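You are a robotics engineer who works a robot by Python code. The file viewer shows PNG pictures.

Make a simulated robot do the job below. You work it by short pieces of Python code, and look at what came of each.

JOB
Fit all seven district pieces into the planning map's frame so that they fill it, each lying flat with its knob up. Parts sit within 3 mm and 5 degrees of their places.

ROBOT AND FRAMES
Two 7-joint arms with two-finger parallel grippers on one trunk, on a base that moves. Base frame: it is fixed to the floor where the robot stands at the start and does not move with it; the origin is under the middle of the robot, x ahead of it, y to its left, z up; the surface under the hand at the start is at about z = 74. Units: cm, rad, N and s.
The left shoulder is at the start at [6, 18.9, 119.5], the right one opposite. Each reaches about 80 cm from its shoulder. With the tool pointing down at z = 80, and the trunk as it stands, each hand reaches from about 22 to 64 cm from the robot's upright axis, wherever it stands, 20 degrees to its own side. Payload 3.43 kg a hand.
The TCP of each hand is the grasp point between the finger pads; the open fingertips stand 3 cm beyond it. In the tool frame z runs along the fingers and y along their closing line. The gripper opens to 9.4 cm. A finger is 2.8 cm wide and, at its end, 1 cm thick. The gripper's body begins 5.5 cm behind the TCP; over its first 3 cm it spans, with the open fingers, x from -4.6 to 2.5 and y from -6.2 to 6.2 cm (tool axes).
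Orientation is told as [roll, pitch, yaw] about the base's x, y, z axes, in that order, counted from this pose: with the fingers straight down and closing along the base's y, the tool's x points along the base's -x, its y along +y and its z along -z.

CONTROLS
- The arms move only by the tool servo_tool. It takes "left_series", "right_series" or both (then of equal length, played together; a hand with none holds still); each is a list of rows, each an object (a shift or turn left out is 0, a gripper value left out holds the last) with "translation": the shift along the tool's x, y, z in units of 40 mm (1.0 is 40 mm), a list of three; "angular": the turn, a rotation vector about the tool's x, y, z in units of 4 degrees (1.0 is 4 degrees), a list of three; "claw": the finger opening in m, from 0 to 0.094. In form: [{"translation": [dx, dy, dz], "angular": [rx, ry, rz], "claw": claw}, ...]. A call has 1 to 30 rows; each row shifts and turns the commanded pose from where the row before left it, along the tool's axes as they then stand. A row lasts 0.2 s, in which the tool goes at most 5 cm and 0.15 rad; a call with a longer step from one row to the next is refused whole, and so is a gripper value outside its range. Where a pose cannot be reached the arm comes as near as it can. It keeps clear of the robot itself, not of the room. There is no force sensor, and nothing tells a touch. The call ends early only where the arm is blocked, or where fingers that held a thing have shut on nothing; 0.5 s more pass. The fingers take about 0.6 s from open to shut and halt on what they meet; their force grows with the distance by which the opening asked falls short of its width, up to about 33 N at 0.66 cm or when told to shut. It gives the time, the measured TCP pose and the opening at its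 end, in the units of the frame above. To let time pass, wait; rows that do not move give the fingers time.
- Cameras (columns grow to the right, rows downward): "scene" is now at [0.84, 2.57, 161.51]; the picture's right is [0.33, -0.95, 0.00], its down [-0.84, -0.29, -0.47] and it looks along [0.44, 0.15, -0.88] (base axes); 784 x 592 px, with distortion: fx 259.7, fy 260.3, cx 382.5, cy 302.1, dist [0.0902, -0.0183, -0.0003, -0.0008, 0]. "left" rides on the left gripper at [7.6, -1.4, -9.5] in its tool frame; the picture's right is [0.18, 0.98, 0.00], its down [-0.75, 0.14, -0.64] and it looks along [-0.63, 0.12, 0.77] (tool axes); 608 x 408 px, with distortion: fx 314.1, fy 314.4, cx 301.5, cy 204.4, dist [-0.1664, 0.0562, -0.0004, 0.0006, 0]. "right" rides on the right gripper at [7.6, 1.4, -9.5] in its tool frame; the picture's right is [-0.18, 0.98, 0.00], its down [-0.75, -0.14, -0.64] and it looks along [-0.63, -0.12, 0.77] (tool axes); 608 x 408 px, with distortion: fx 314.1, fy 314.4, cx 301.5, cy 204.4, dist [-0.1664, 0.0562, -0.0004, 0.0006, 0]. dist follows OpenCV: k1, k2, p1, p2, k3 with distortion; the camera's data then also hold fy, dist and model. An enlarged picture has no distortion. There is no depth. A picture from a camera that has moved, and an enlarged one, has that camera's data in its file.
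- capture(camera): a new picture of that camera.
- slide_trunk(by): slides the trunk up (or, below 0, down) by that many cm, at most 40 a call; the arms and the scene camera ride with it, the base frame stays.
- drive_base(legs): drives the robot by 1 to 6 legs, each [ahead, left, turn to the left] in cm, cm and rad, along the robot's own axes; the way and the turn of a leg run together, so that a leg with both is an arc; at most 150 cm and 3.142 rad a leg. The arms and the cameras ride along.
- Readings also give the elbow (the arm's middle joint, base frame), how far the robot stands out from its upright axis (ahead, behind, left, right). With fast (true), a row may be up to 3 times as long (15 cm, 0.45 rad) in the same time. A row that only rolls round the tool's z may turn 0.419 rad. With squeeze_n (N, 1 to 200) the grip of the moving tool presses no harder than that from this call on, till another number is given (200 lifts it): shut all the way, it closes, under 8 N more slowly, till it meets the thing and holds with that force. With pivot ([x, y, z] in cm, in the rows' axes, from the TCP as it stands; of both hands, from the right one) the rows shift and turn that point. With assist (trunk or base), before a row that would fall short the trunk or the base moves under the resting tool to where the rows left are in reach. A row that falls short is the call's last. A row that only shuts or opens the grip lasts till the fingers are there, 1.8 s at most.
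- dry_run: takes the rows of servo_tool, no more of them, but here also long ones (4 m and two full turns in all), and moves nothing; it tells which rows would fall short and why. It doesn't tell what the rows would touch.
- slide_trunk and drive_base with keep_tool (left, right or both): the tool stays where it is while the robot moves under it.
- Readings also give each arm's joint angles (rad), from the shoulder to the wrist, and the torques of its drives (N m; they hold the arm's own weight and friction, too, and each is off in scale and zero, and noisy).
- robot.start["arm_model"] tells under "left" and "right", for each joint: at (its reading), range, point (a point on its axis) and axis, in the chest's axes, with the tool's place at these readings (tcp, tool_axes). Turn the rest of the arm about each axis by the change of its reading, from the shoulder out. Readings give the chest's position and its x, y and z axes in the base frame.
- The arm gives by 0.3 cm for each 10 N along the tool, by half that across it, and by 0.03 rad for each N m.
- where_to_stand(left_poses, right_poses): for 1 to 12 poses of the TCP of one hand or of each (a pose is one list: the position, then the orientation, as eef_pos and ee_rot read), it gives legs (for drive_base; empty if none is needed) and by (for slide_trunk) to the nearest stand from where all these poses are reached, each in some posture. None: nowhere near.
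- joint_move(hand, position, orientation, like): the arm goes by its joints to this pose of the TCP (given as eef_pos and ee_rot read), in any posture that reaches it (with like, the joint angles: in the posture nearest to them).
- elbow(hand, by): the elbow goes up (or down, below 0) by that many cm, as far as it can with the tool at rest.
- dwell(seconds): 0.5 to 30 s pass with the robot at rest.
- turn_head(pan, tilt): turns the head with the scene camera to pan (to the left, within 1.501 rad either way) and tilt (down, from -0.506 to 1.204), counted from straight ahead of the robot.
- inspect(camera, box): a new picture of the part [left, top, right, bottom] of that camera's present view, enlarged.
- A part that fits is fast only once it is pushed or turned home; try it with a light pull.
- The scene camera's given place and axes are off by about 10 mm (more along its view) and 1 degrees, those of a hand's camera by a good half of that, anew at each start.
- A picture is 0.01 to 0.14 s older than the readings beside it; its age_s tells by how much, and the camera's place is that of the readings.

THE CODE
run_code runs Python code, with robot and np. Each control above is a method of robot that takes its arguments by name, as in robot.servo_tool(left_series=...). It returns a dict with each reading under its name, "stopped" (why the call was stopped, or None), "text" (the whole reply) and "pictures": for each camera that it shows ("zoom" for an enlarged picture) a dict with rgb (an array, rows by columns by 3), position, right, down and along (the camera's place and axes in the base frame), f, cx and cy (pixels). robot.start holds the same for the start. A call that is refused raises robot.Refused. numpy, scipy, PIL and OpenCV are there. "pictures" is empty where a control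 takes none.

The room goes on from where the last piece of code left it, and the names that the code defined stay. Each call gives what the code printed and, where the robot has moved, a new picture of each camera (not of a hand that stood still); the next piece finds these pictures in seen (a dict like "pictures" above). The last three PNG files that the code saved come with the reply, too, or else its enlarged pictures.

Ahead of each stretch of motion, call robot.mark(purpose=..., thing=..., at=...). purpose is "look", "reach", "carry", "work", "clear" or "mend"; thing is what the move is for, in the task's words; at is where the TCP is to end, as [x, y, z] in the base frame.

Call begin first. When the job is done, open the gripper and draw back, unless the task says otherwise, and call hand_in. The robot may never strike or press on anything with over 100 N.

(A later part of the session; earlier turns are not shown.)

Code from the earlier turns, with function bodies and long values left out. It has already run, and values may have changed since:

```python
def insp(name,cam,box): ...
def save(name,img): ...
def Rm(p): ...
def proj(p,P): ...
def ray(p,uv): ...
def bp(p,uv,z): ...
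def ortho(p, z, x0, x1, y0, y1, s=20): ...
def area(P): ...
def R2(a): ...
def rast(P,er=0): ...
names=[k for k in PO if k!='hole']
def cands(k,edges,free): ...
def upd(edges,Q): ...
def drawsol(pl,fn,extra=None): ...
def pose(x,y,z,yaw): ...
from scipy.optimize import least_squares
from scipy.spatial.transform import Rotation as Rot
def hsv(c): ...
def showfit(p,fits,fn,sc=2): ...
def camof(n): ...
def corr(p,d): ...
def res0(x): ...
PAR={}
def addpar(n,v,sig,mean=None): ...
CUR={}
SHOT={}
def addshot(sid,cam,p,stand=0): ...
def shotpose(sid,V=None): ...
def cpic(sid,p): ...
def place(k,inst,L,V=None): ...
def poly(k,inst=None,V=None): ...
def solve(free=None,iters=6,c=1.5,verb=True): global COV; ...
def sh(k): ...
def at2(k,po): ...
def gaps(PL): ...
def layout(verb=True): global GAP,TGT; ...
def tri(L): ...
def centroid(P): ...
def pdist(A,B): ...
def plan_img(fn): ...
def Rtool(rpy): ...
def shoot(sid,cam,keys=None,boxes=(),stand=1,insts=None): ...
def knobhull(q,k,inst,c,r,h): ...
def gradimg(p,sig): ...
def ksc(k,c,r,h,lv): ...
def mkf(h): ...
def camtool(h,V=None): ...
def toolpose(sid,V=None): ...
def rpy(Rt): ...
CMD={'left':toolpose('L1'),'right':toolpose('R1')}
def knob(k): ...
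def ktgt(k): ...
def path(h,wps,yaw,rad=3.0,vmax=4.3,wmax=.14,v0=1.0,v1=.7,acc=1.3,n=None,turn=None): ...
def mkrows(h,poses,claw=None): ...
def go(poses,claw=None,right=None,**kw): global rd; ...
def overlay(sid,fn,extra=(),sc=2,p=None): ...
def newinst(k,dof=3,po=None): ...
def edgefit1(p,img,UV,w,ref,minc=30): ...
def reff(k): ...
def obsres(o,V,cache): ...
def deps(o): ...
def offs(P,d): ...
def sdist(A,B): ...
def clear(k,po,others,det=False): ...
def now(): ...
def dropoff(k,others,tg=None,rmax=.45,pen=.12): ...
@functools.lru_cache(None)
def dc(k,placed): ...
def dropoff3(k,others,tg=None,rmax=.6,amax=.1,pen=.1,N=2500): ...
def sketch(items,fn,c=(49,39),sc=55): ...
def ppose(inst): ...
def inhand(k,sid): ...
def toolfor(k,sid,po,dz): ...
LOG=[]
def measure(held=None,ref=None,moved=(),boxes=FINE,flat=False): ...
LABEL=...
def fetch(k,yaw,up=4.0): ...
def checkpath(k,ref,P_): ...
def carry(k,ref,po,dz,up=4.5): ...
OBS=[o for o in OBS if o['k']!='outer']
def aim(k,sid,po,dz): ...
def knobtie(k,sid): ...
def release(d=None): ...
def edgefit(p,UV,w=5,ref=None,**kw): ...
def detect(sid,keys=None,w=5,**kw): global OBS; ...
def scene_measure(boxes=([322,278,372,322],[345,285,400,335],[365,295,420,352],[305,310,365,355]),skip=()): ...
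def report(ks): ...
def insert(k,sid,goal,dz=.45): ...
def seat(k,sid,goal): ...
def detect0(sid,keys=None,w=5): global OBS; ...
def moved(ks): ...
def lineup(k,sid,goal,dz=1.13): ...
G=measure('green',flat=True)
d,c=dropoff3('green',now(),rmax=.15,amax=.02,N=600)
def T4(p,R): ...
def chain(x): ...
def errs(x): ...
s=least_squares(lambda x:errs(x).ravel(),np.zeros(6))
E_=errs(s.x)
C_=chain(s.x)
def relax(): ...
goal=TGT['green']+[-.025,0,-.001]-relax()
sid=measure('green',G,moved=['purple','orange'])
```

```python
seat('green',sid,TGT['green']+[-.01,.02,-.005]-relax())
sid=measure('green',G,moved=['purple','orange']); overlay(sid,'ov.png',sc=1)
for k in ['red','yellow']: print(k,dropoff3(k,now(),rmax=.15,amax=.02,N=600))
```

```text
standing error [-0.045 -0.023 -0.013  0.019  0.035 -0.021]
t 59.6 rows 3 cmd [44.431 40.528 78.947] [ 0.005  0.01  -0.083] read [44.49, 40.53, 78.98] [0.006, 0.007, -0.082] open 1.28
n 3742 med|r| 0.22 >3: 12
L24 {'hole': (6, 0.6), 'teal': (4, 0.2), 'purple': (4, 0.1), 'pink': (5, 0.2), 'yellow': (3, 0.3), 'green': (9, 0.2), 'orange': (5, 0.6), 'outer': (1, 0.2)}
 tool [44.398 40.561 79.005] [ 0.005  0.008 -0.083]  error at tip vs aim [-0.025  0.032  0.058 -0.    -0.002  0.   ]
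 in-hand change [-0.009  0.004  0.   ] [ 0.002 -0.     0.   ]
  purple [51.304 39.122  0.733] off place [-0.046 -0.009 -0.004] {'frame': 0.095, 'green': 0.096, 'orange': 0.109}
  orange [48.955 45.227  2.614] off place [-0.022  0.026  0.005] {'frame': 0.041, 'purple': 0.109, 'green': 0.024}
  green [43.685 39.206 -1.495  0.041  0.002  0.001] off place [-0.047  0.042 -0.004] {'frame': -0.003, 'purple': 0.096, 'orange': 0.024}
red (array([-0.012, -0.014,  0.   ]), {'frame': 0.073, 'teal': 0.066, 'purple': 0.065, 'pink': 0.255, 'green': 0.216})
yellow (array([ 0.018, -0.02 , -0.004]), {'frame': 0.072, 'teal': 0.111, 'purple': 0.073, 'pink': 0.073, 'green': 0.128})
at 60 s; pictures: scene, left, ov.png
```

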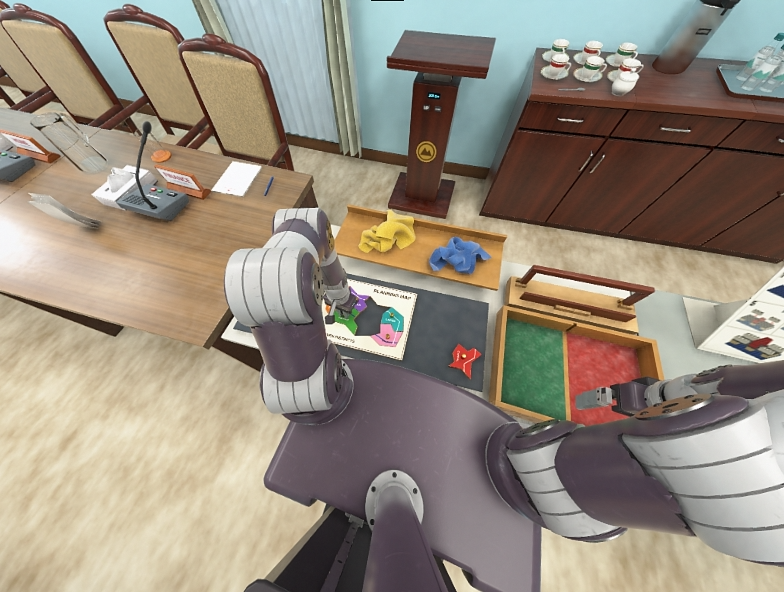

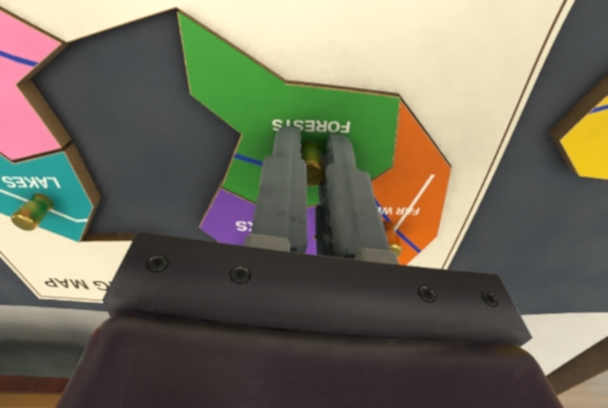

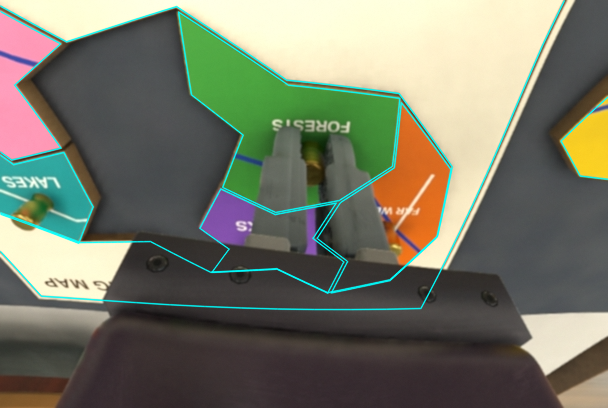

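```python
robot.mark(purpose='clear',thing='Forests district piece',at=CMD['left'][0].tolist())
release()
ZG=79.03
fetch('yellow',np.radians(25))
G=measure('yellow',flat=True); knobtie('yellow',G); print(inhand('yellow',G)[0],knob('yellow'))
moved(['green']); s_=scene_measure(); report(['teal','purple','orange','pink','green']); CMD['left']=toolpose(G)
overlay(G,'ov.png',sc=1); overlay(s_,'ov2.png',sc=1,p=SHOT[s_]['pics'][0])
```

```text
t 60.1 rows 1 cmd [44.398 40.561 79.005] [ 0.005  0.008 -0.083] read [44.49, 40.53, 78.95] [0.002, 0.009, -0.079] open 3.58
t 64.1 rows 14 cmd [39.33  58.275 79.03 ] [0.    0.    0.436] read [39.3, 58.24, 78.98] [-0.004, 0.002, 0.435] open 1.25
n 3818 med|r| 0.24 >3: 13
L25 {'hole': (3, 0.9), 'yellow': (8, 0.4), 'green': (2, 1.0), 'orange': (6, 1.4), 'outer': (2, 0.2)}
 tool [39.315 58.285 78.898] [-0.006  0.003  0.434]  error at tip vs aim [-0.015 -0.014 -0.132 -0.006 -0.    -0.002]
  yellow [39.845 59.044 -0.021] off place [-3.535 27.135  0.647] {'frame': -16.729}
[-0.808  0.484  3.198] [39.329 58.289 75.696]
n 3940 med|r| 0.24 >3: 13
S6 {'hole': (12, 0.3), 'teal': (7, 0.5), 'purple': (10, 0.4), 'pink': (8, 0.4), 'yellow': (2, 1.1), 'green': (9, 0.4), 'orange': (9, 0.6), 'outer': (4, 0.3)}
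  teal [] off place [0.023 0.014 0.002] {'frame': 0.051, 'pink': 0.141}
  purple [] off place [-0.046 -0.012 -0.004] {'frame': 0.094, 'green': 0.096, 'orange': 0.098}
  orange [] off place [-0.008  0.032  0.007] {'frame': 0.032, 'purple': 0.098, 'green': 0.021}
  pink [] off place [-0.074 -0.028  0.002] {'frame': 0.03, 'teal': 0.141}
  green [] off place [-0.054  0.037 -0.001] {'frame': -0.003, 'purple': 0.096, 'orange': 0.021}
at 64 s; pictures: scene, left, ov.png, ov2.png
```

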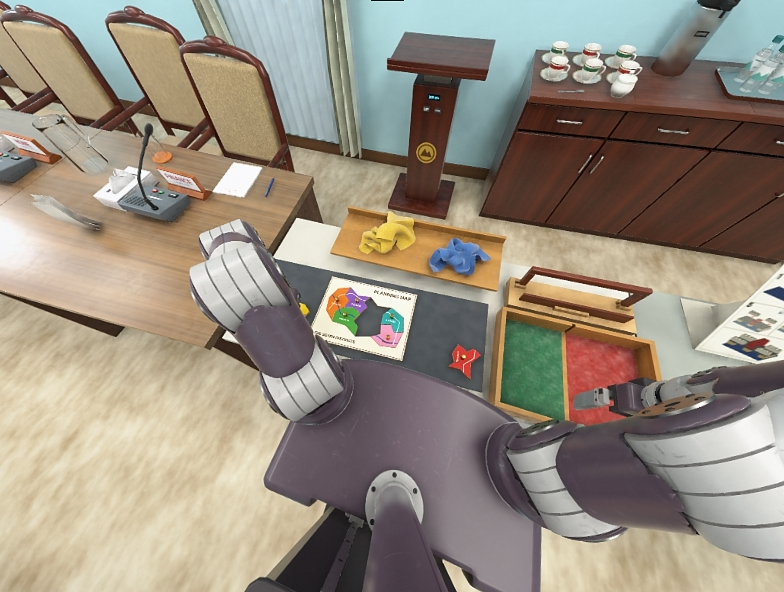

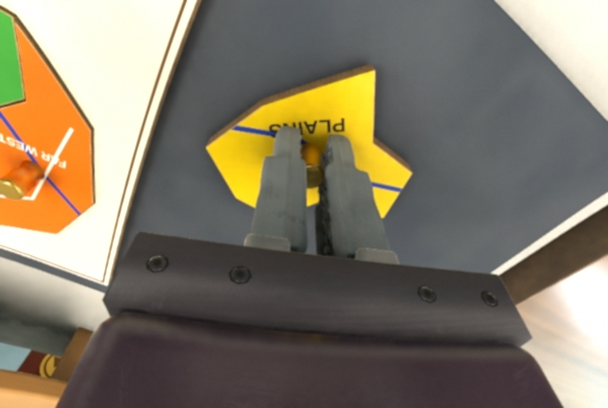

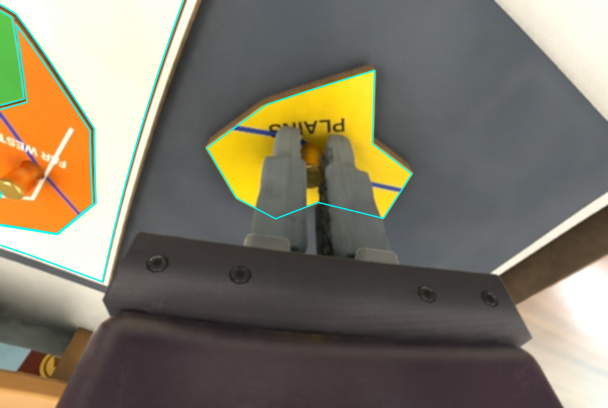

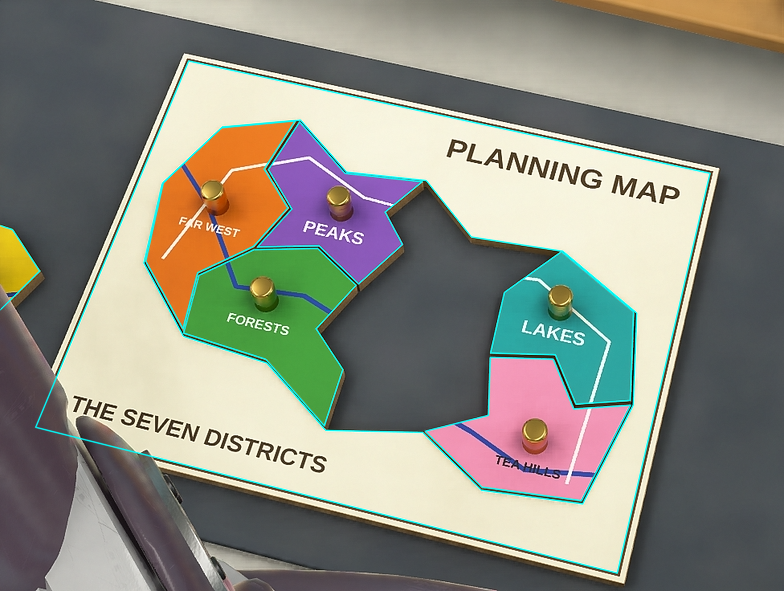

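```python
moved(['orange'])
for s2 in (G,s_):
    SHOT[s2]['insts']['orange']=CUR['orange']
    for o in OBS:
        if o['sid']==s2 and o['k']=='orange': o['inst']=CUR['orange']
solve(iters=3); layout(); report(['orange','green']); CMD['left']=toolpose(G)
for s2 in (G,s_): print({o['k']:(len(set(o['E'])),float(np.sqrt(np.mean(obsres(o,PAR,{})**2)).round(1))) for o in OBS if o['sid']==s2})
carry('yellow',G,TGT['yellow'],1.45)
sid=measure('yellow',G); report(['purple','green','pink','teal']); overlay(sid,'ov.png')
d,c=dropoff3('yellow',now(),rmax=.15,amax=.02,N=600); print(d,c); relax()
```

```text
n 3940 med|r| 0.23 >3: 13
gap piece-piece, piece-frame [0.178 0.165] rms 0.012 max 0.029
  orange [] off place [0.012 0.034 0.006] {'frame': 0.027, 'purple': 0.082, 'green': 0.019}
  green [] off place [-0.051  0.039 -0.002] {'frame': -0.001, 'purple': 0.091, 'orange': 0.019}
{'hole': (3, 0.8), 'yellow': (8, 0.4), 'green': (2, 0.4), 'orange': (6, 1.1), 'outer': (2, 0.2)}
{'hole': (12, 0.3), 'teal': (7, 0.5), 'purple': (10, 0.4), 'pink': (8, 0.4), 'yellow': (2, 1.3), 'green': (9, 0.4), 'orange': (9, 0.5), 'outer': (4, 0.3)}
rows 14 nearest knob (1.34, 'green', 4.4)
t 68.1 rows 14 cmd [42.498 31.621 80.349] [-0.006  0.003 -0.213] read [42.5, 31.41, 80.1] [-0.002, 0.004, -0.207] open 1.25
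n 4116 med|r| 0.24 >3: 15
L26 {'hole': (6, 0.3), 'teal': (4, 0.2), 'purple': (4, 0.4), 'pink': (7, 1.2), 'yellow': (8, 0.3), 'green': (8, 0.5), 'orange': (7, 1.2), 'outer': (3, 0.3)}
 tool [42.517 31.48  80.183] [-0.001  0.002 -0.21 ]  error at tip vs aim [ 0.023 -0.125 -0.166  0.004 -0.001  0.003]
 in-hand change [ 0.004 -0.002 -0.004] [0.002 0.002 0.   ]
  yellow [43.391 31.776 -0.664  1.295  0.003  0.002] off place [ 0.016 -0.118  0.004] {'frame': 0.043, 'teal': 0.035, 'purple': 0.169, 'pink': -0.043, 'green': 0.23}
  purple [] off place [-0.044 -0.01  -0.005] {'frame': 0.086, 'yellow': 0.169, 'green': 0.099, 'orange': 0.091}
  green [] off place [-0.05   0.055 -0.003] {'frame': -0.013, 'purple': 0.099, 'yellow': 0.23, 'orange': 0.015}
  pink [] off place [-0.063 -0.021  0.002] {'frame': 0.036, 'teal': 0.142, 'yellow': -0.043}
  teal [] off place [0.027 0.022 0.002] {'frame': 0.049, 'pink': 0.142, 'yellow': 0.035}
[ 0.009 -0.008 -0.003] {'frame': 0.082, 'teal': 0.122, 'purple': 0.083, 'pink': 0.082, 'green': 0.138}
standing error [-0.132 -0.111 -0.085 -0.002  0.004 -0.007]
at 68 s; pictures: scene, left, ov.png
```

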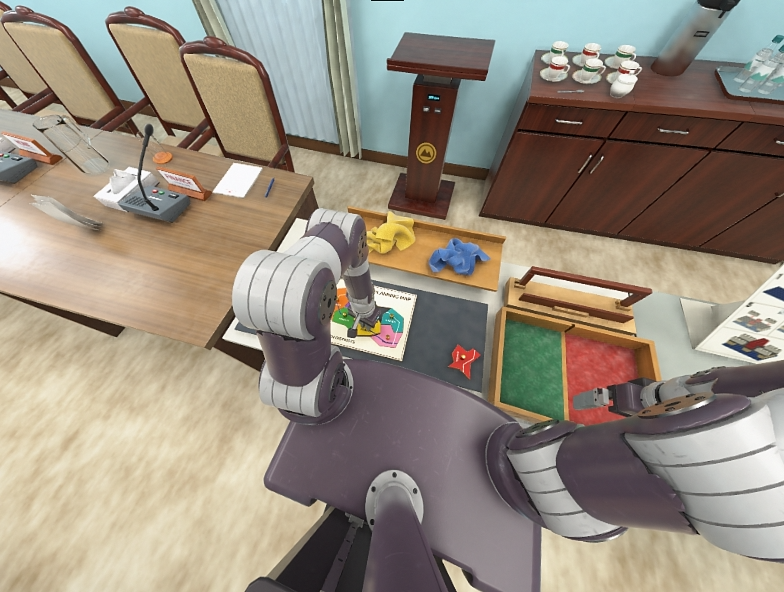

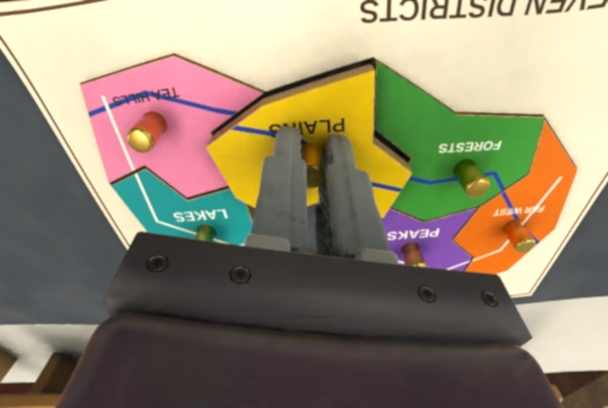

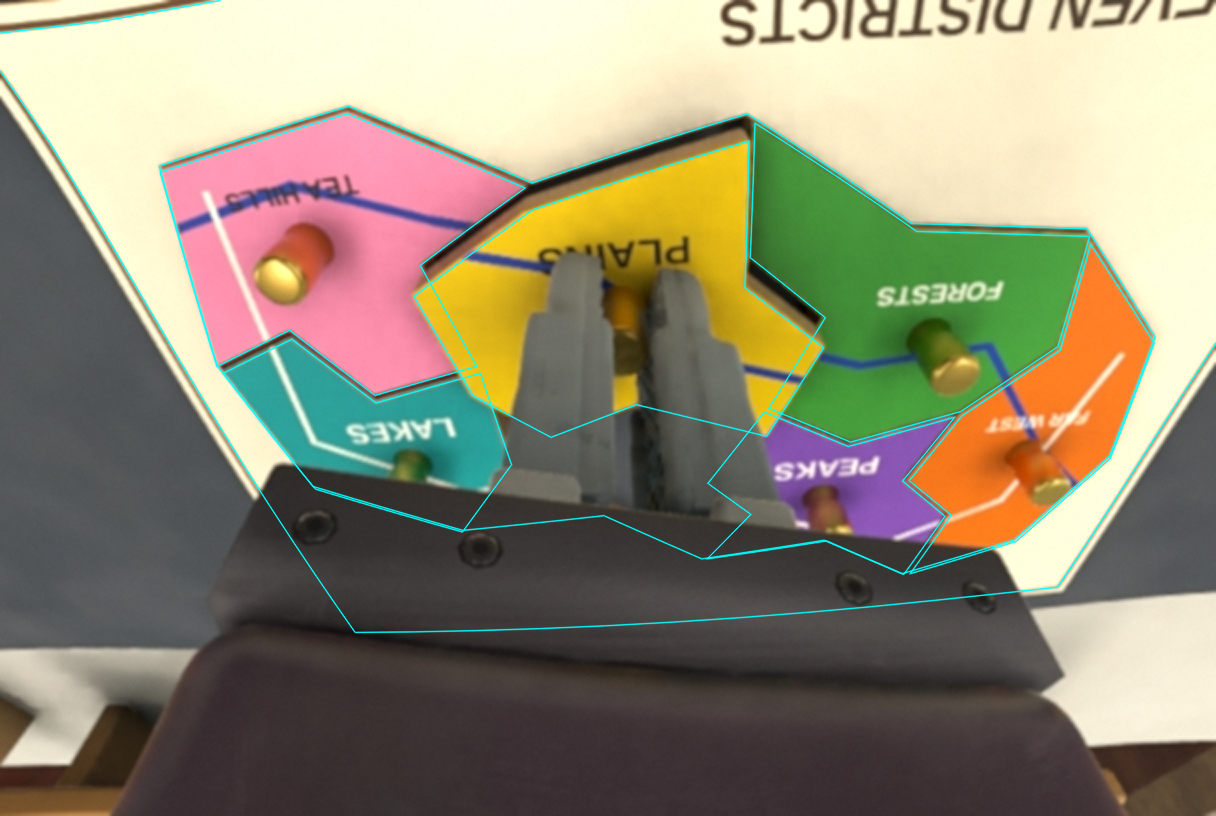

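```python
goal=TGT['yellow']+d*[1,1,0]+[0,.01,0]-relax()
insert('yellow',sid,goal,.5)
sid=measure('yellow',G,moved=['pink','green']); overlay(sid,'ov.png',sc=1)
```

```text
standing error [-0.132 -0.111 -0.085 -0.002  0.004 -0.007]
t 69.3 rows 5 cmd [42.462 31.564 79.389] [-0.001  0.002 -0.214] read [42.41, 31.71, 79.5] [-0.002, 0.004, -0.207] open 1.25
n 4276 med|r| 0.23 >3: 16
L27 {'hole': (6, 0.3), 'teal': (4, 0.2), 'purple': (3, 0.4), 'pink': (6, 0.3), 'yellow': (8, 0.2), 'green': (8, 0.5), 'orange': (6, 0.7), 'outer': (3, 0.3)}
 tool [42.442 31.646 79.533] [-0.001  0.003 -0.21 ]  error at tip vs aim [-0.021  0.083  0.145  0.     0.     0.003]
 in-hand change [ 0.002 -0.001 -0.003] [0.002 0.001 0.001]
  pink [42.258 24.131  0.894] off place [-0.061 -0.025  0.003] {'frame': 0.036, 'teal': 0.14, 'yellow': 0.143}
  green [43.686 39.211 -1.495] off place [-0.049  0.058 -0.003] {'frame': -0.011, 'purple': 0.096, 'yellow': 0.098, 'orange': 0.019}
  yellow [43.32  31.942 -0.665  0.644  0.003  0.001] off place [-0.055  0.048  0.004] {'frame': 0.024, 'teal': 0.195, 'purple': 0.133, 'pink': 0.143, 'green': 0.098}
at 69 s; pictures: scene, left, ov.png
```

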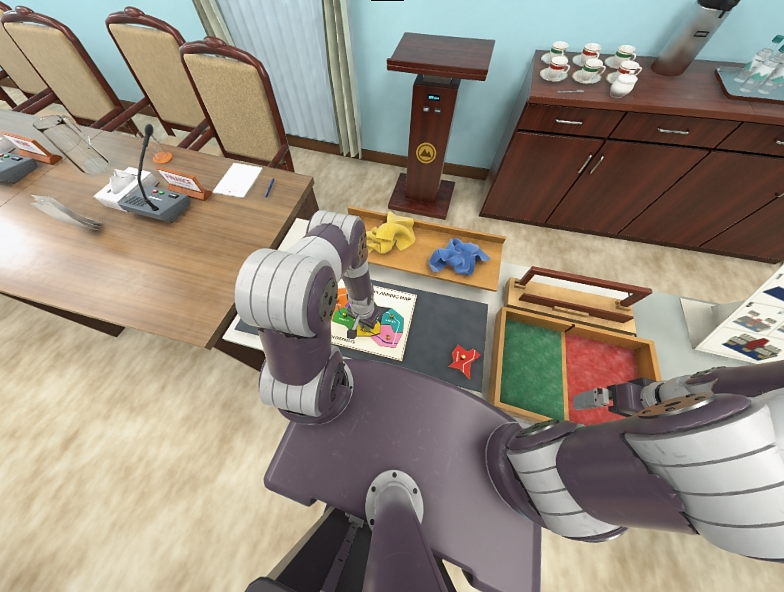

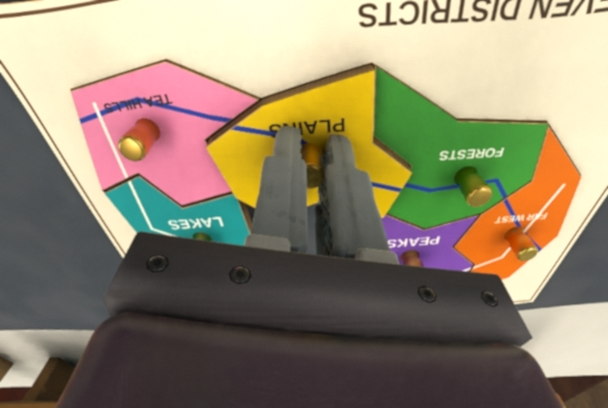

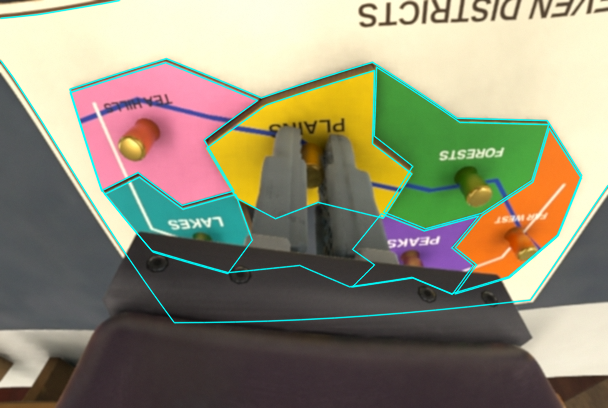

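```python
seat('yellow',sid,TGT['yellow']+[-.04,.005,.003])
sid=measure('yellow',G,moved=['pink','green']); overlay(sid,'ov.png',sc=1)
print(dropoff3('red',now(),rmax=.15,amax=.02,N=600))
```

```text
t 70.2 rows 3 cmd [42.457 31.603 78.869] [-0.001  0.003 -0.211] read [42.49, 31.58, 78.98] [-0.002, 0.003, -0.207] open 1.25
n 4446 med|r| 0.23 >3: 16
L28 {'hole': (6, 0.2), 'teal': (4, 0.2), 'purple': (3, 0.3), 'pink': (8, 0.4), 'yellow': (8, 0.2), 'green': (9, 0.2), 'orange': (6, 0.5), 'outer': (3, 0.3)}
 tool [42.459 31.6   78.904] [-0.001  0.002 -0.21 ]  error at tip vs aim [ 0.004 -0.004  0.035 -0.    -0.001  0.001]
 in-hand change [ 0.002 -0.003 -0.005] [0.003 0.002 0.001]
  pink [42.257 24.133  0.894] off place [-0.059 -0.019  0.002] {'frame': 0.037, 'teal': 0.141, 'yellow': 0.086}
  green [43.685 39.212 -1.495] off place [-0.05   0.057 -0.002] {'frame': -0.01, 'purple': 0.097, 'yellow': 0.146, 'orange': 0.023}
  yellow [43.341 31.894 -0.664  0.017  0.002  0.001] off place [-0.035 -0.003  0.004] {'frame': 0.027, 'teal': 0.146, 'purple': 0.124, 'pink': 0.086, 'green': 0.146}
(array([-0.009, -0.015,  0.001]), {'frame': 0.07, 'teal': 0.061, 'purple': 0.061, 'pink': 0.256, 'yellow': 0.108, 'green': 0.239})
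at 70 s; pictures: scene, left, ov.png
```

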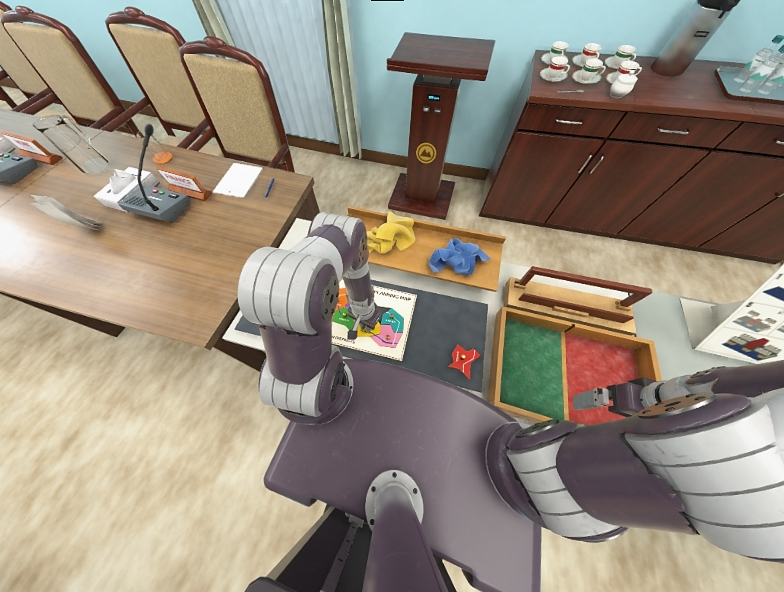

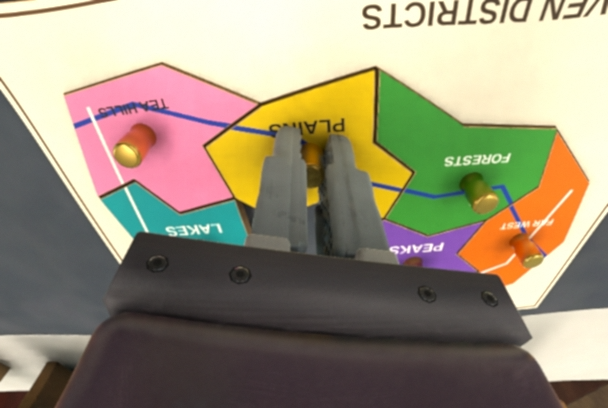

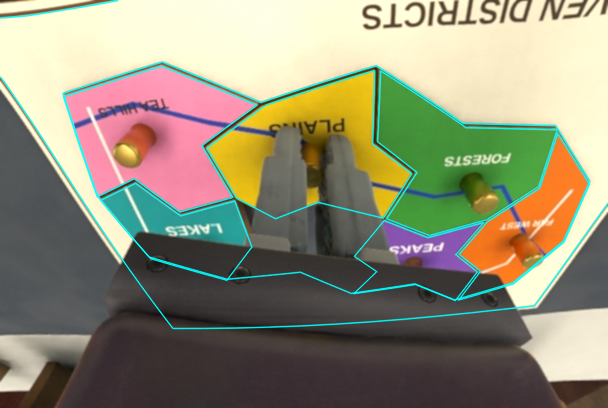

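```python
robot.mark(purpose='clear',thing='Plains district piece',at=CMD['left'][0].tolist())
release()
fetch('red',np.radians(-70))
G=measure('red',flat=True); knobtie('red',G); print(inhand('red',G)[0],knob('red'))
overlay(G,'ov.png',sc=1)
```

```text
t 70.8 rows 1 cmd [42.459 31.6   78.904] [-0.001  0.002 -0.21 ] read [42.49, 31.55, 78.93] [-0.001, 0.002, -0.212] open 3.56
t 74.8 rows 18 cmd [42.429 -1.936 79.03 ] [ 0.     0.    -1.222] read [42.34, -2.02, 78.92] [0.001, 0.004, -1.227] open 1.27
n 4478 med|r| 0.23 >3: 16
L29 {'red': (8, 0.3)}
 tool [42.369 -2.025 78.854] [ 0.002  0.003 -1.229]  error at tip vs aim [-0.054 -0.074 -0.176  0.004 -0.001 -0.007]
  red [42.162 -2.526 -0.011] off place [ -7.44  -33.953  -1.573] {'frame': -26.495}
[-0.412 -0.371  3.157] [42.376 -2.036 75.695]
at 75 s; pictures: scene, left, ov.png
```

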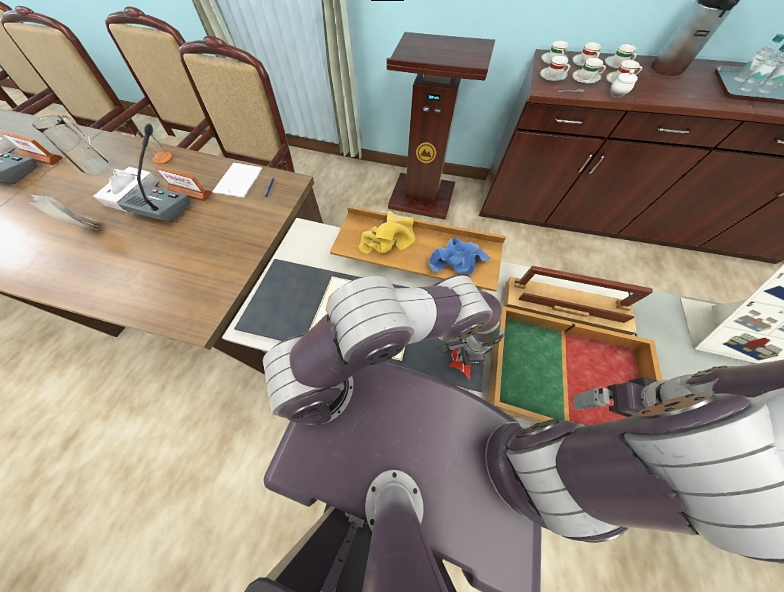

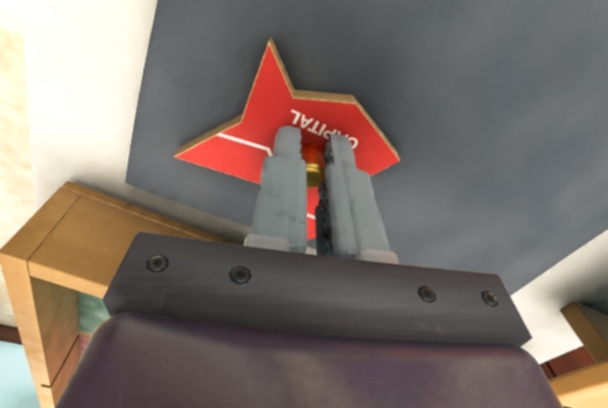

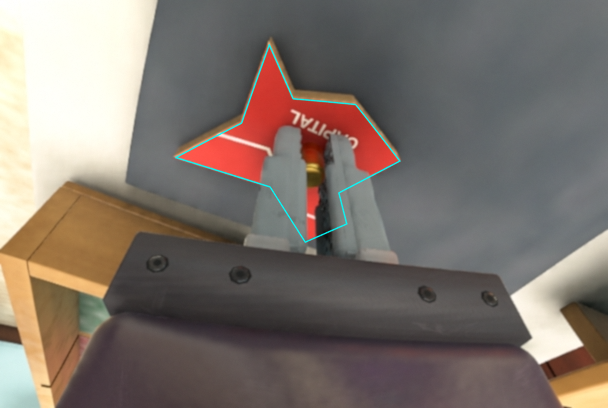

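```python
carry('red',G,TGT['red'],1.45,up=4.8)
sid=measure('red',G,moved=['yellow']); s_=scene_measure(); report(['purple','yellow','teal','red']); overlay(sid,'ov.png')
d,c=dropoff3('red',now(),rmax=.15,amax=.02,N=600); print(d,c); relax()
```

```text
rows 17 nearest knob (1.39, 'teal', 4.4)
t 78.6 rows 17 cmd [49.101 31.634 80.304] [0.002 0.003 0.344] read [48.92, 31.64, 80.39] [-0.002, 0.004, 0.343] open 1.27
n 4630 med|r| 0.23 >3: 17
L30 {'hole': (2, 0.3), 'teal': (6, 0.5), 'purple': (4, 0.3), 'pink': (3, 0.2), 'yellow': (5, 0.4), 'red': (8, 0.2), 'green': (9, 0.7), 'orange': (6, 0.6), 'outer': (3, 0.3)}
 tool [48.872 31.665 80.234] [-0.002  0.004  0.342]  error at tip vs aim [-0.229  0.014 -0.07  -0.004 -0.    -0.001]
 in-hand change [ 0.008 -0.001 -0.003] [0.002 0.003 0.001]
  yellow [43.346 31.877 -0.664] off place [-0.007 -0.031  0.005] {'frame': 0.041, 'teal': 0.104, 'purple': 0.107, 'pink': 0.049, 'red': -0.129, 'green': 0.158}
  red [49.371 31.444  1.56   1.382 -0.007  0.003] off place [-0.235  0.012 -0.002] {'frame': 0.259, 'teal': -0.051, 'purple': -0.026, 'pink': 0.165, 'yellow': -0.129, 'green': 0.226}
n 4750 med|r| 0.23 >3: 17
S7 {'hole': (8, 0.2), 'teal': (7, 0.3), 'purple': (6, 0.5), 'pink': (8, 0.4), 'yellow': (8, 1.5), 'red': (7, 0.3), 'green': (8, 0.3), 'orange': (5, 0.7), 'outer': (3, 0.2)}
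  purple [] off place [-0.045 -0.007 -0.005] {'frame': 0.09, 'yellow': 0.114, 'red': -0.026, 'green': 0.097, 'orange': 0.088}
  yellow [] off place [-0.008 -0.031  0.005] {'frame': 0.041, 'teal': 0.104, 'purple': 0.114, 'pink': 0.048, 'red': -0.124, 'green': 0.16}
  teal [] off place [0.027 0.026 0.002] {'frame': 0.051, 'pink': 0.14, 'yellow': 0.104, 'red': -0.051}
  red [ 1.382 -0.007  0.003] off place [-0.234  0.011 -0.002] {'frame': 0.259, 'teal': -0.051, 'purple': -0.026, 'pink': 0.164, 'yellow': -0.124, 'green': 0.227}
[-0.003 -0.011 -0.001] {'frame': 0.066, 'teal': 0.064, 'purple': 0.064, 'pink': 0.259, 'yellow': 0.088, 'green': 0.239}
standing error [-0.172 -0.111 -0.025 -0.012 -0.017 -0.047]
at 79 s; pictures: scene, left, ov.png
```

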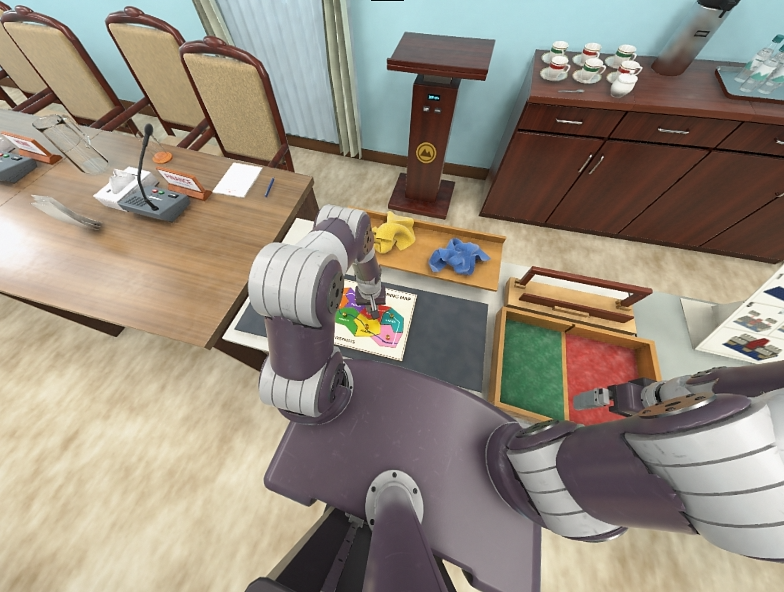

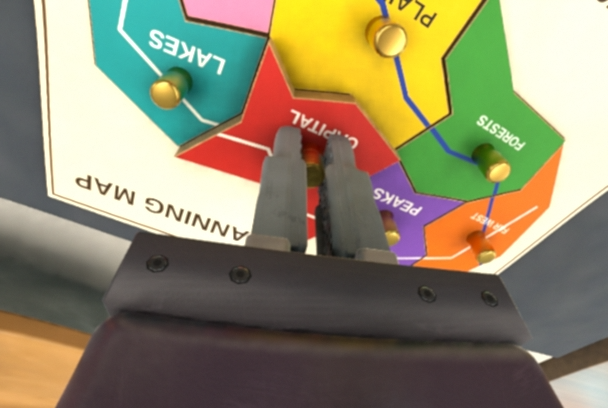

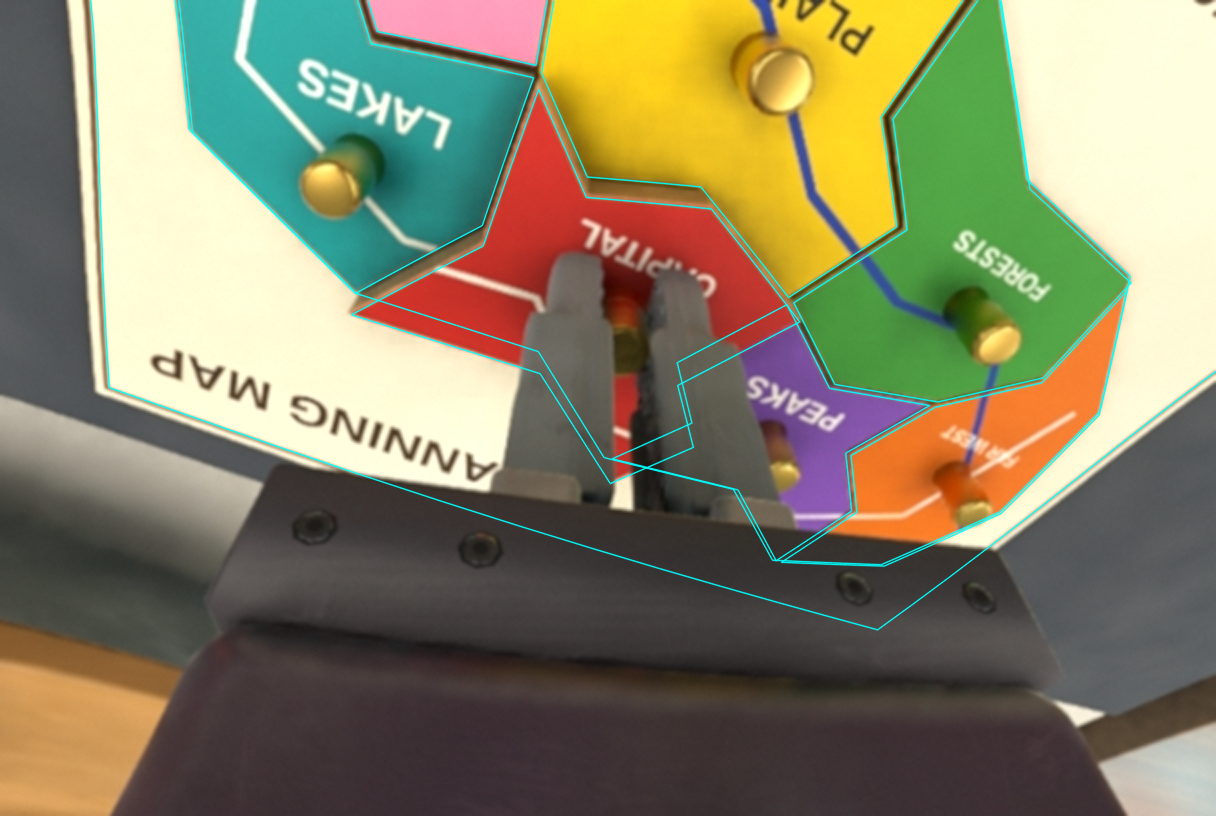

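```python
goal=TGT['red']+d*[1,1,0]+[-.055,-.005,-.001]
lineup('red',sid,goal,1.12)
sid=measure('red',G); overlay(sid,'ov.png',sc=1)
```

```text
t 79.2 rows 2 cmd [49.046 31.636 79.972] [-0.002  0.004  0.344] read [49.12, 31.81, 80.02] [0.0, 0.006, 0.353] open 1.27
n 4910 med|r| 0.23 >3: 19
L31 {'hole': (2, 0.4), 'teal': (6, 0.4), 'purple': (4, 0.3), 'pink': (3, 0.2), 'yellow': (7, 0.3), 'red': (8, 0.2), 'green': (9, 0.7), 'orange': (6, 0.5), 'outer': (3, 0.3)}
 tool [49.109 31.687 80.093] [-0.001  0.005  0.351]  error at tip vs aim [0.06  0.053 0.12  0.    0.001 0.007]
 in-hand change [ 0.008 -0.001 -0.002] [0.001 0.003 0.001]
  red [49.604 31.471  1.568  1.24  -0.007  0.003] off place [-0.002  0.037  0.006] {'frame': 0.068, 'teal': 0.085, 'purple': 0.001, 'pink': 0.295, 'yellow': 0.085, 'green': 0.203}
at 79 s; pictures: scene, ov.png
```

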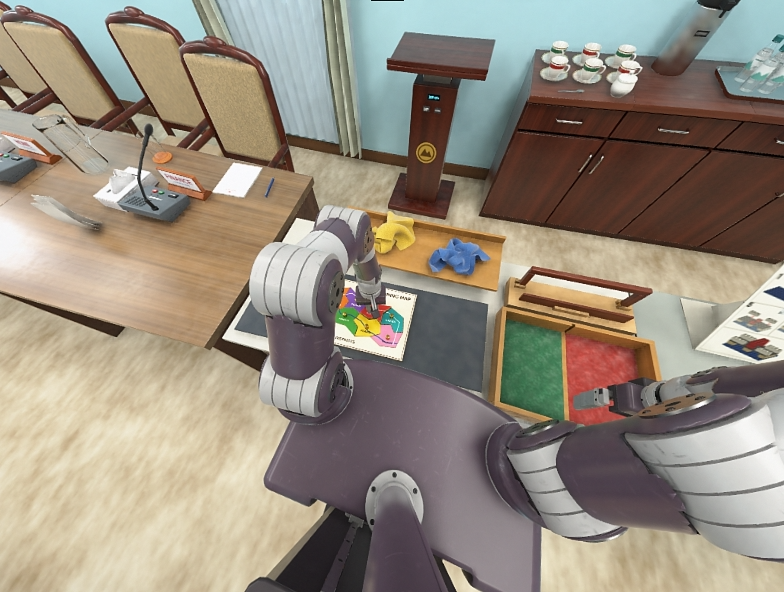

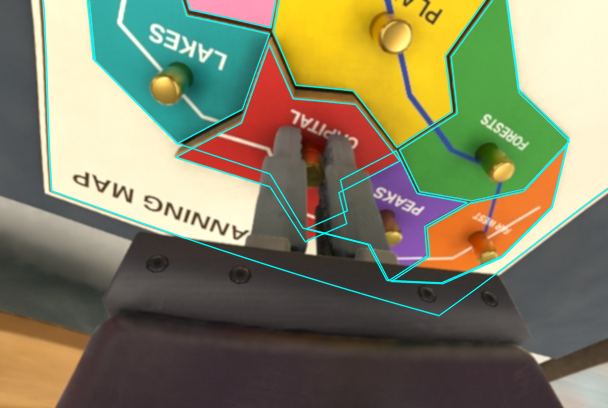

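```python
goal=TGT['red']+[-.015,-.022,.003]
go([aim('red',sid,goal,z) for z in (1.17,1.0,.75,.5)])
sid=measure('red',G,moved=['purple','teal','yellow']); overlay(sid,'ov.png',sc=1)
```

```text
t 80.3 rows 4 cmd [49.096 31.631 79.353] [-0.001  0.005  0.348] read [49.07, 31.6, 79.33] [0.0, 0.008, 0.345] open 1.27
n 5068 med|r| 0.23 >3: 19
L32 {'hole': (1, 0.4), 'teal': (6, 0.4), 'purple': (4, 0.2), 'pink': (3, 0.2), 'yellow': (7, 0.2), 'red': (8, 0.2), 'green': (9, 0.6), 'orange': (6, 0.4), 'outer': (3, 0.2)}
 tool [49.117 31.651 79.311] [-0.     0.007  0.342]  error at tip vs aim [ 0.013  0.022 -0.042  0.     0.002 -0.005]
 in-hand change [ 0.008 -0.001 -0.002] [0.001 0.003 0.001]
  purple [51.304 39.129  0.733] off place [-0.045 -0.002 -0.004] {'frame': 0.097, 'yellow': 0.109, 'red': 0.069, 'green': 0.1, 'orange': 0.079}
  teal [47.592 23.697 -2.646] off place [0.024 0.025 0.002] {'frame': 0.054, 'pink': 0.141, 'yellow': 0.106, 'red': 0.067}
  yellow [43.346 31.879 -0.664] off place [-0.008 -0.03   0.005] {'frame': 0.04, 'teal': 0.106, 'purple': 0.109, 'pink': 0.05, 'red': 0.077, 'green': 0.158}
  red [49.603 31.431  1.56   0.458 -0.006  0.005] off place [-0.004 -0.002 -0.002] {'frame': 0.064, 'teal': 0.067, 'purple': 0.069, 'pink': 0.264, 'yellow': 0.077, 'green': 0.232}
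at 80 s; pictures: scene, left, ov.png
```

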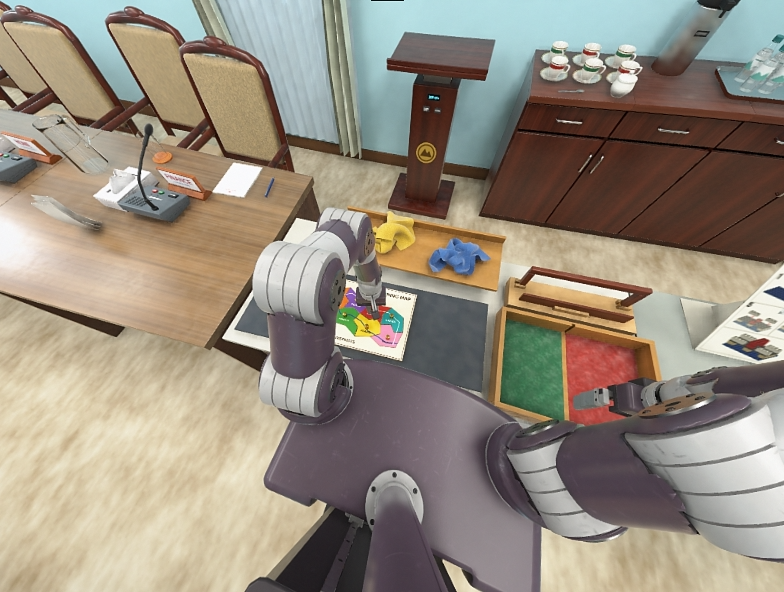

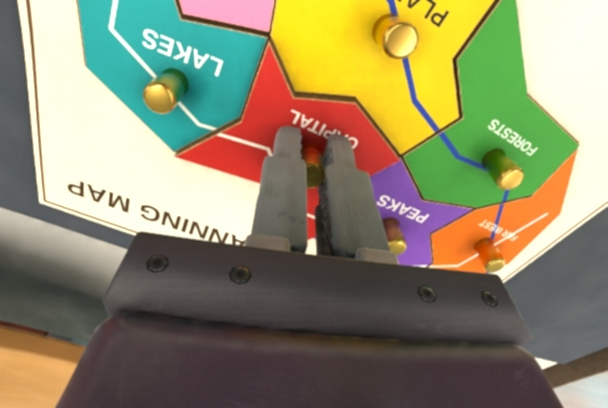

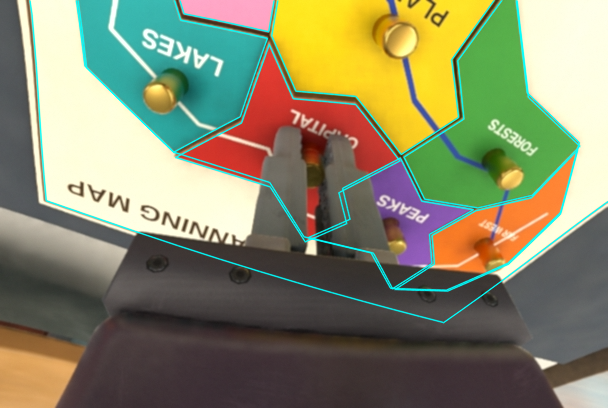

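```python
seat('red',sid,PAR['po_'+CUR['red']][:3]+[0,-.01,0])
sid=measure('red',G); overlay(sid,'ov.png',sc=1)
```

```text
t 81.0 rows 3 cmd [49.117 31.641 78.833] [-0.     0.007  0.342] read [49.04, 31.6, 78.95] [0.0, 0.005, 0.343] open 1.27
n 5220 med|r| 0.22 >3: 19
L33 {'hole': (1, 0.5), 'teal': (6, 0.4), 'purple': (5, 0.2), 'pink': (3, 0.2), 'yellow': (7, 0.2), 'red': (8, 0.2), 'green': (9, 0.4), 'orange': (6, 0.5), 'outer': (3, 0.3)}
 tool [49.098 31.681 78.902] [-0.     0.004  0.342]  error at tip vs aim [-0.011  0.043  0.069  0.001 -0.002 -0.   ]
 in-hand change [ 0.003  0.001 -0.   ] [-0.002 -0.003 -0.   ]
  red [49.594 31.466  1.561  0.05  -0.001 -0.001] off place [-0.013  0.031 -0.001] {'frame': 0.094, 'teal': 0.092, 'purple': 0.046, 'pink': 0.279, 'yellow': 0.052, 'green': 0.199}
at 81 s; pictures: scene, left, ov.png
```

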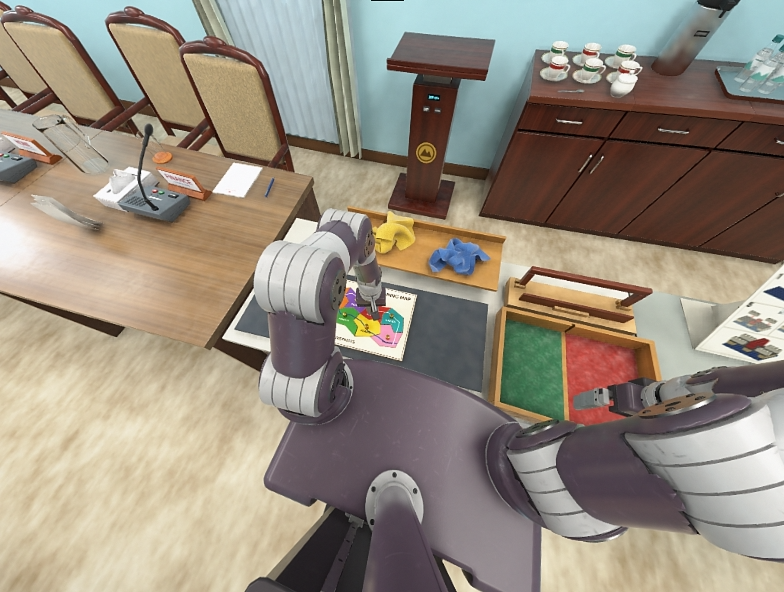

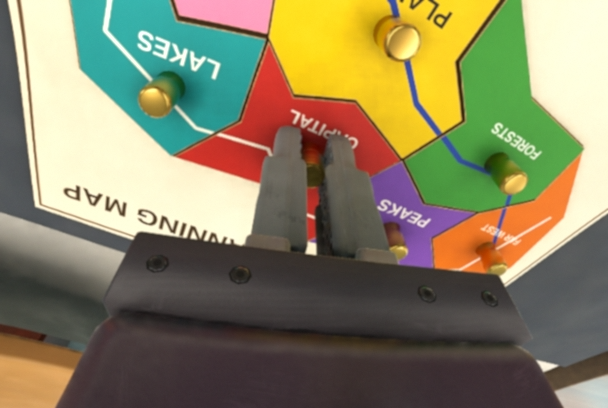

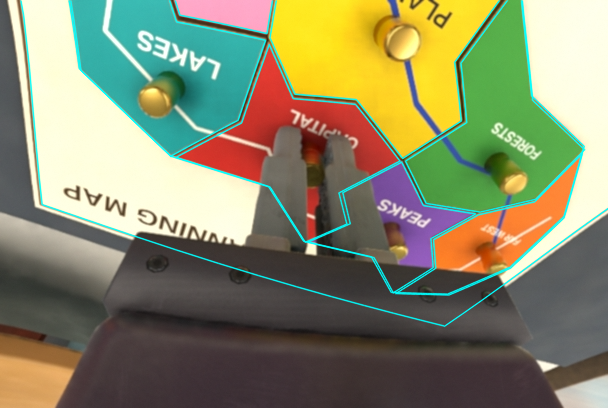

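```python
robot.mark(purpose='clear',thing='Capital district piece',at=[40,42,98])
release()
p=CMD['left'][0]; P_=path('left',[p+[0,0,9],[40,42,98]],CMD['left'][1],rad=4,v0=1.5,v1=1.2)
i=next(i for i,(q,_) in enumerate(P_) if q[2]>p[2]+7); go(P_,claw={i:0.094})
for k in names:
    newinst(k,6,PAR['po_'+CUR[k]][:3])
shoot('LF','left',keys=[],boxes=[[x,y,x+110,y+74] for y in (50,115,180) for x in (60,155,250,345)])
shoot('SF','scene',keys=[],boxes=[[305,268,425,362]])
for w in (12,6,4):
    for s2 in ('LF','SF'): detect(s2,w=w if s2=='LF' else max(3,w*.6))
    solve(['sn_LF','sn_SF']+(['po_'+CUR[k] for k in names] if w<12 else []),verb=False)
layout()
for k in names:
    po=PAR['po_'+CUR[k]]; e=po[:3]-TGT[k]
    print(f"{LABEL[k]:10s} off {np.hypot(*e[:2])*10:.1f} mm, {np.degrees(e[2]):+.2f} deg, height {po[3]*10:+.1f} mm, tilt {np.degrees(np.hypot(*po[4:])):.1f} deg, edges",[len(set(o['E'])) for o in OBS if o['inst']==CUR[k]])
print(PAR['sn_LF'],PAR['sn_SF'])
save('f1.png',SHOT['SF']['pics'][0]['rgb']); save('f2.png',robot.inspect(camera='left',box=[70,30,430,260])['pictures']['zoom']['rgb'])
```

```text
t 81.6 rows 1 cmd [49.098 31.681 78.902] [-0.     0.004  0.342] read [49.0, 31.62, 78.91] [0.0, 0.003, 0.343] open 3.56
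t 84.4 rows 12 cmd [40. 42. 98.] [-0.     0.004  0.342] read [39.9, 41.8, 97.92] [-0.002, 0.006, 0.341] open 9.42
gap piece-piece, piece-frame [0.186 0.162] rms 0.011 max 0.033
Lakes      off 0.3 mm, +0.21 deg, height +0.1 mm, tilt 0.3 deg, edges [2, 7]
Peaks      off 0.3 mm, -0.15 deg, height -0.3 mm, tilt 0.1 deg, edges [9, 10]
Tea Hills  off 0.5 mm, +0.07 deg, height -0.2 mm, tilt 0.4 deg, edges [8]
Plains     off 0.4 mm, +0.10 deg, height -0.5 mm, tilt 0.4 deg, edges [5, 9]
Capital    off 0.5 mm, -0.08 deg, height +0.1 mm, tilt 0.4 deg, edges [8, 10]
Forests    off 0.6 mm, -0.12 deg, height -0.3 mm, tilt 0.2 deg, edges [7, 9]
Far West   off 0.3 mm, +0.27 deg, height +0.7 mm, tilt 0.4 deg, edges [9, 8]
[-0.038  0.051  0.053 -0.002 -0.001 -0.001] [-0.    -0.041  0.007 -0.     0.     0.   ]
at 84 s; pictures: scene, left, f1.png, f2.png
```

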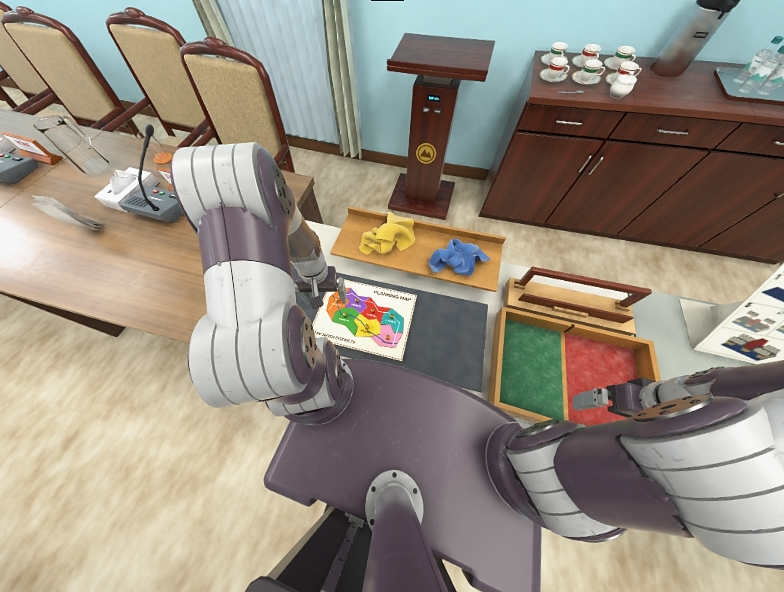

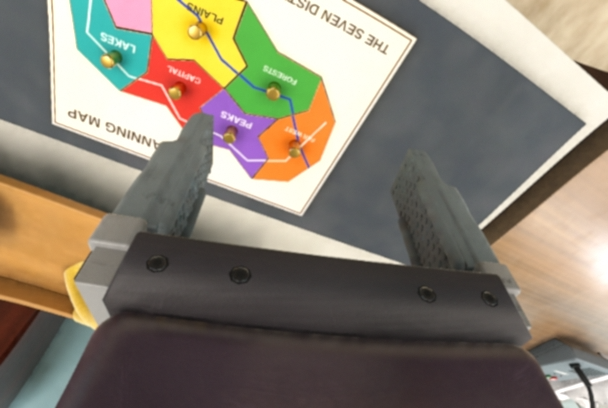

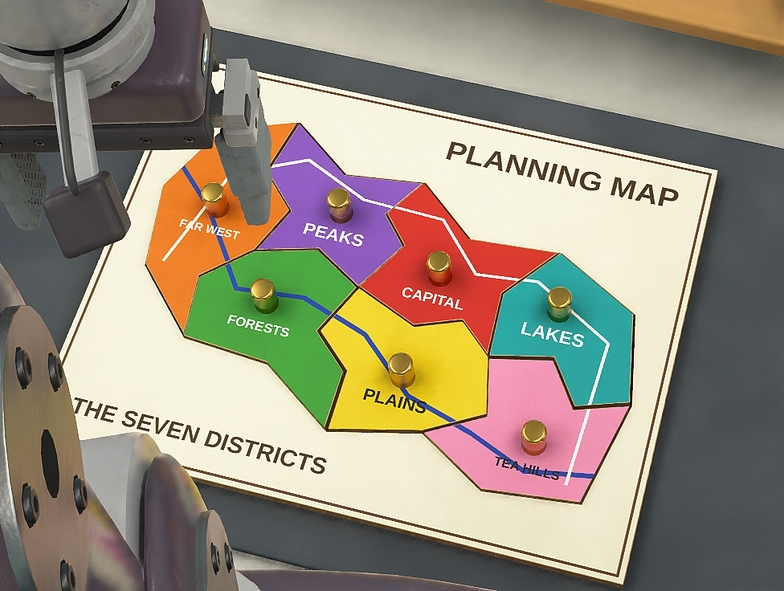

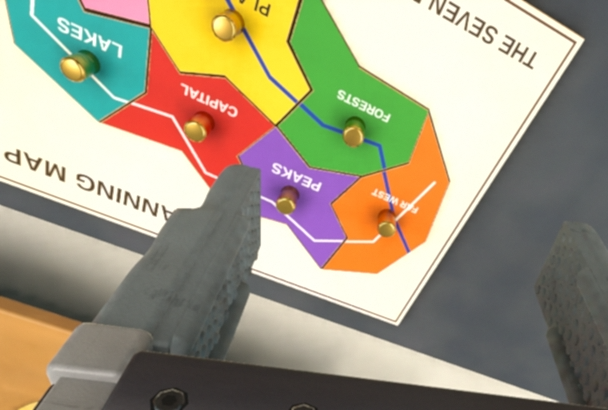

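Request:
hand_in()

```text
Handed in.
```

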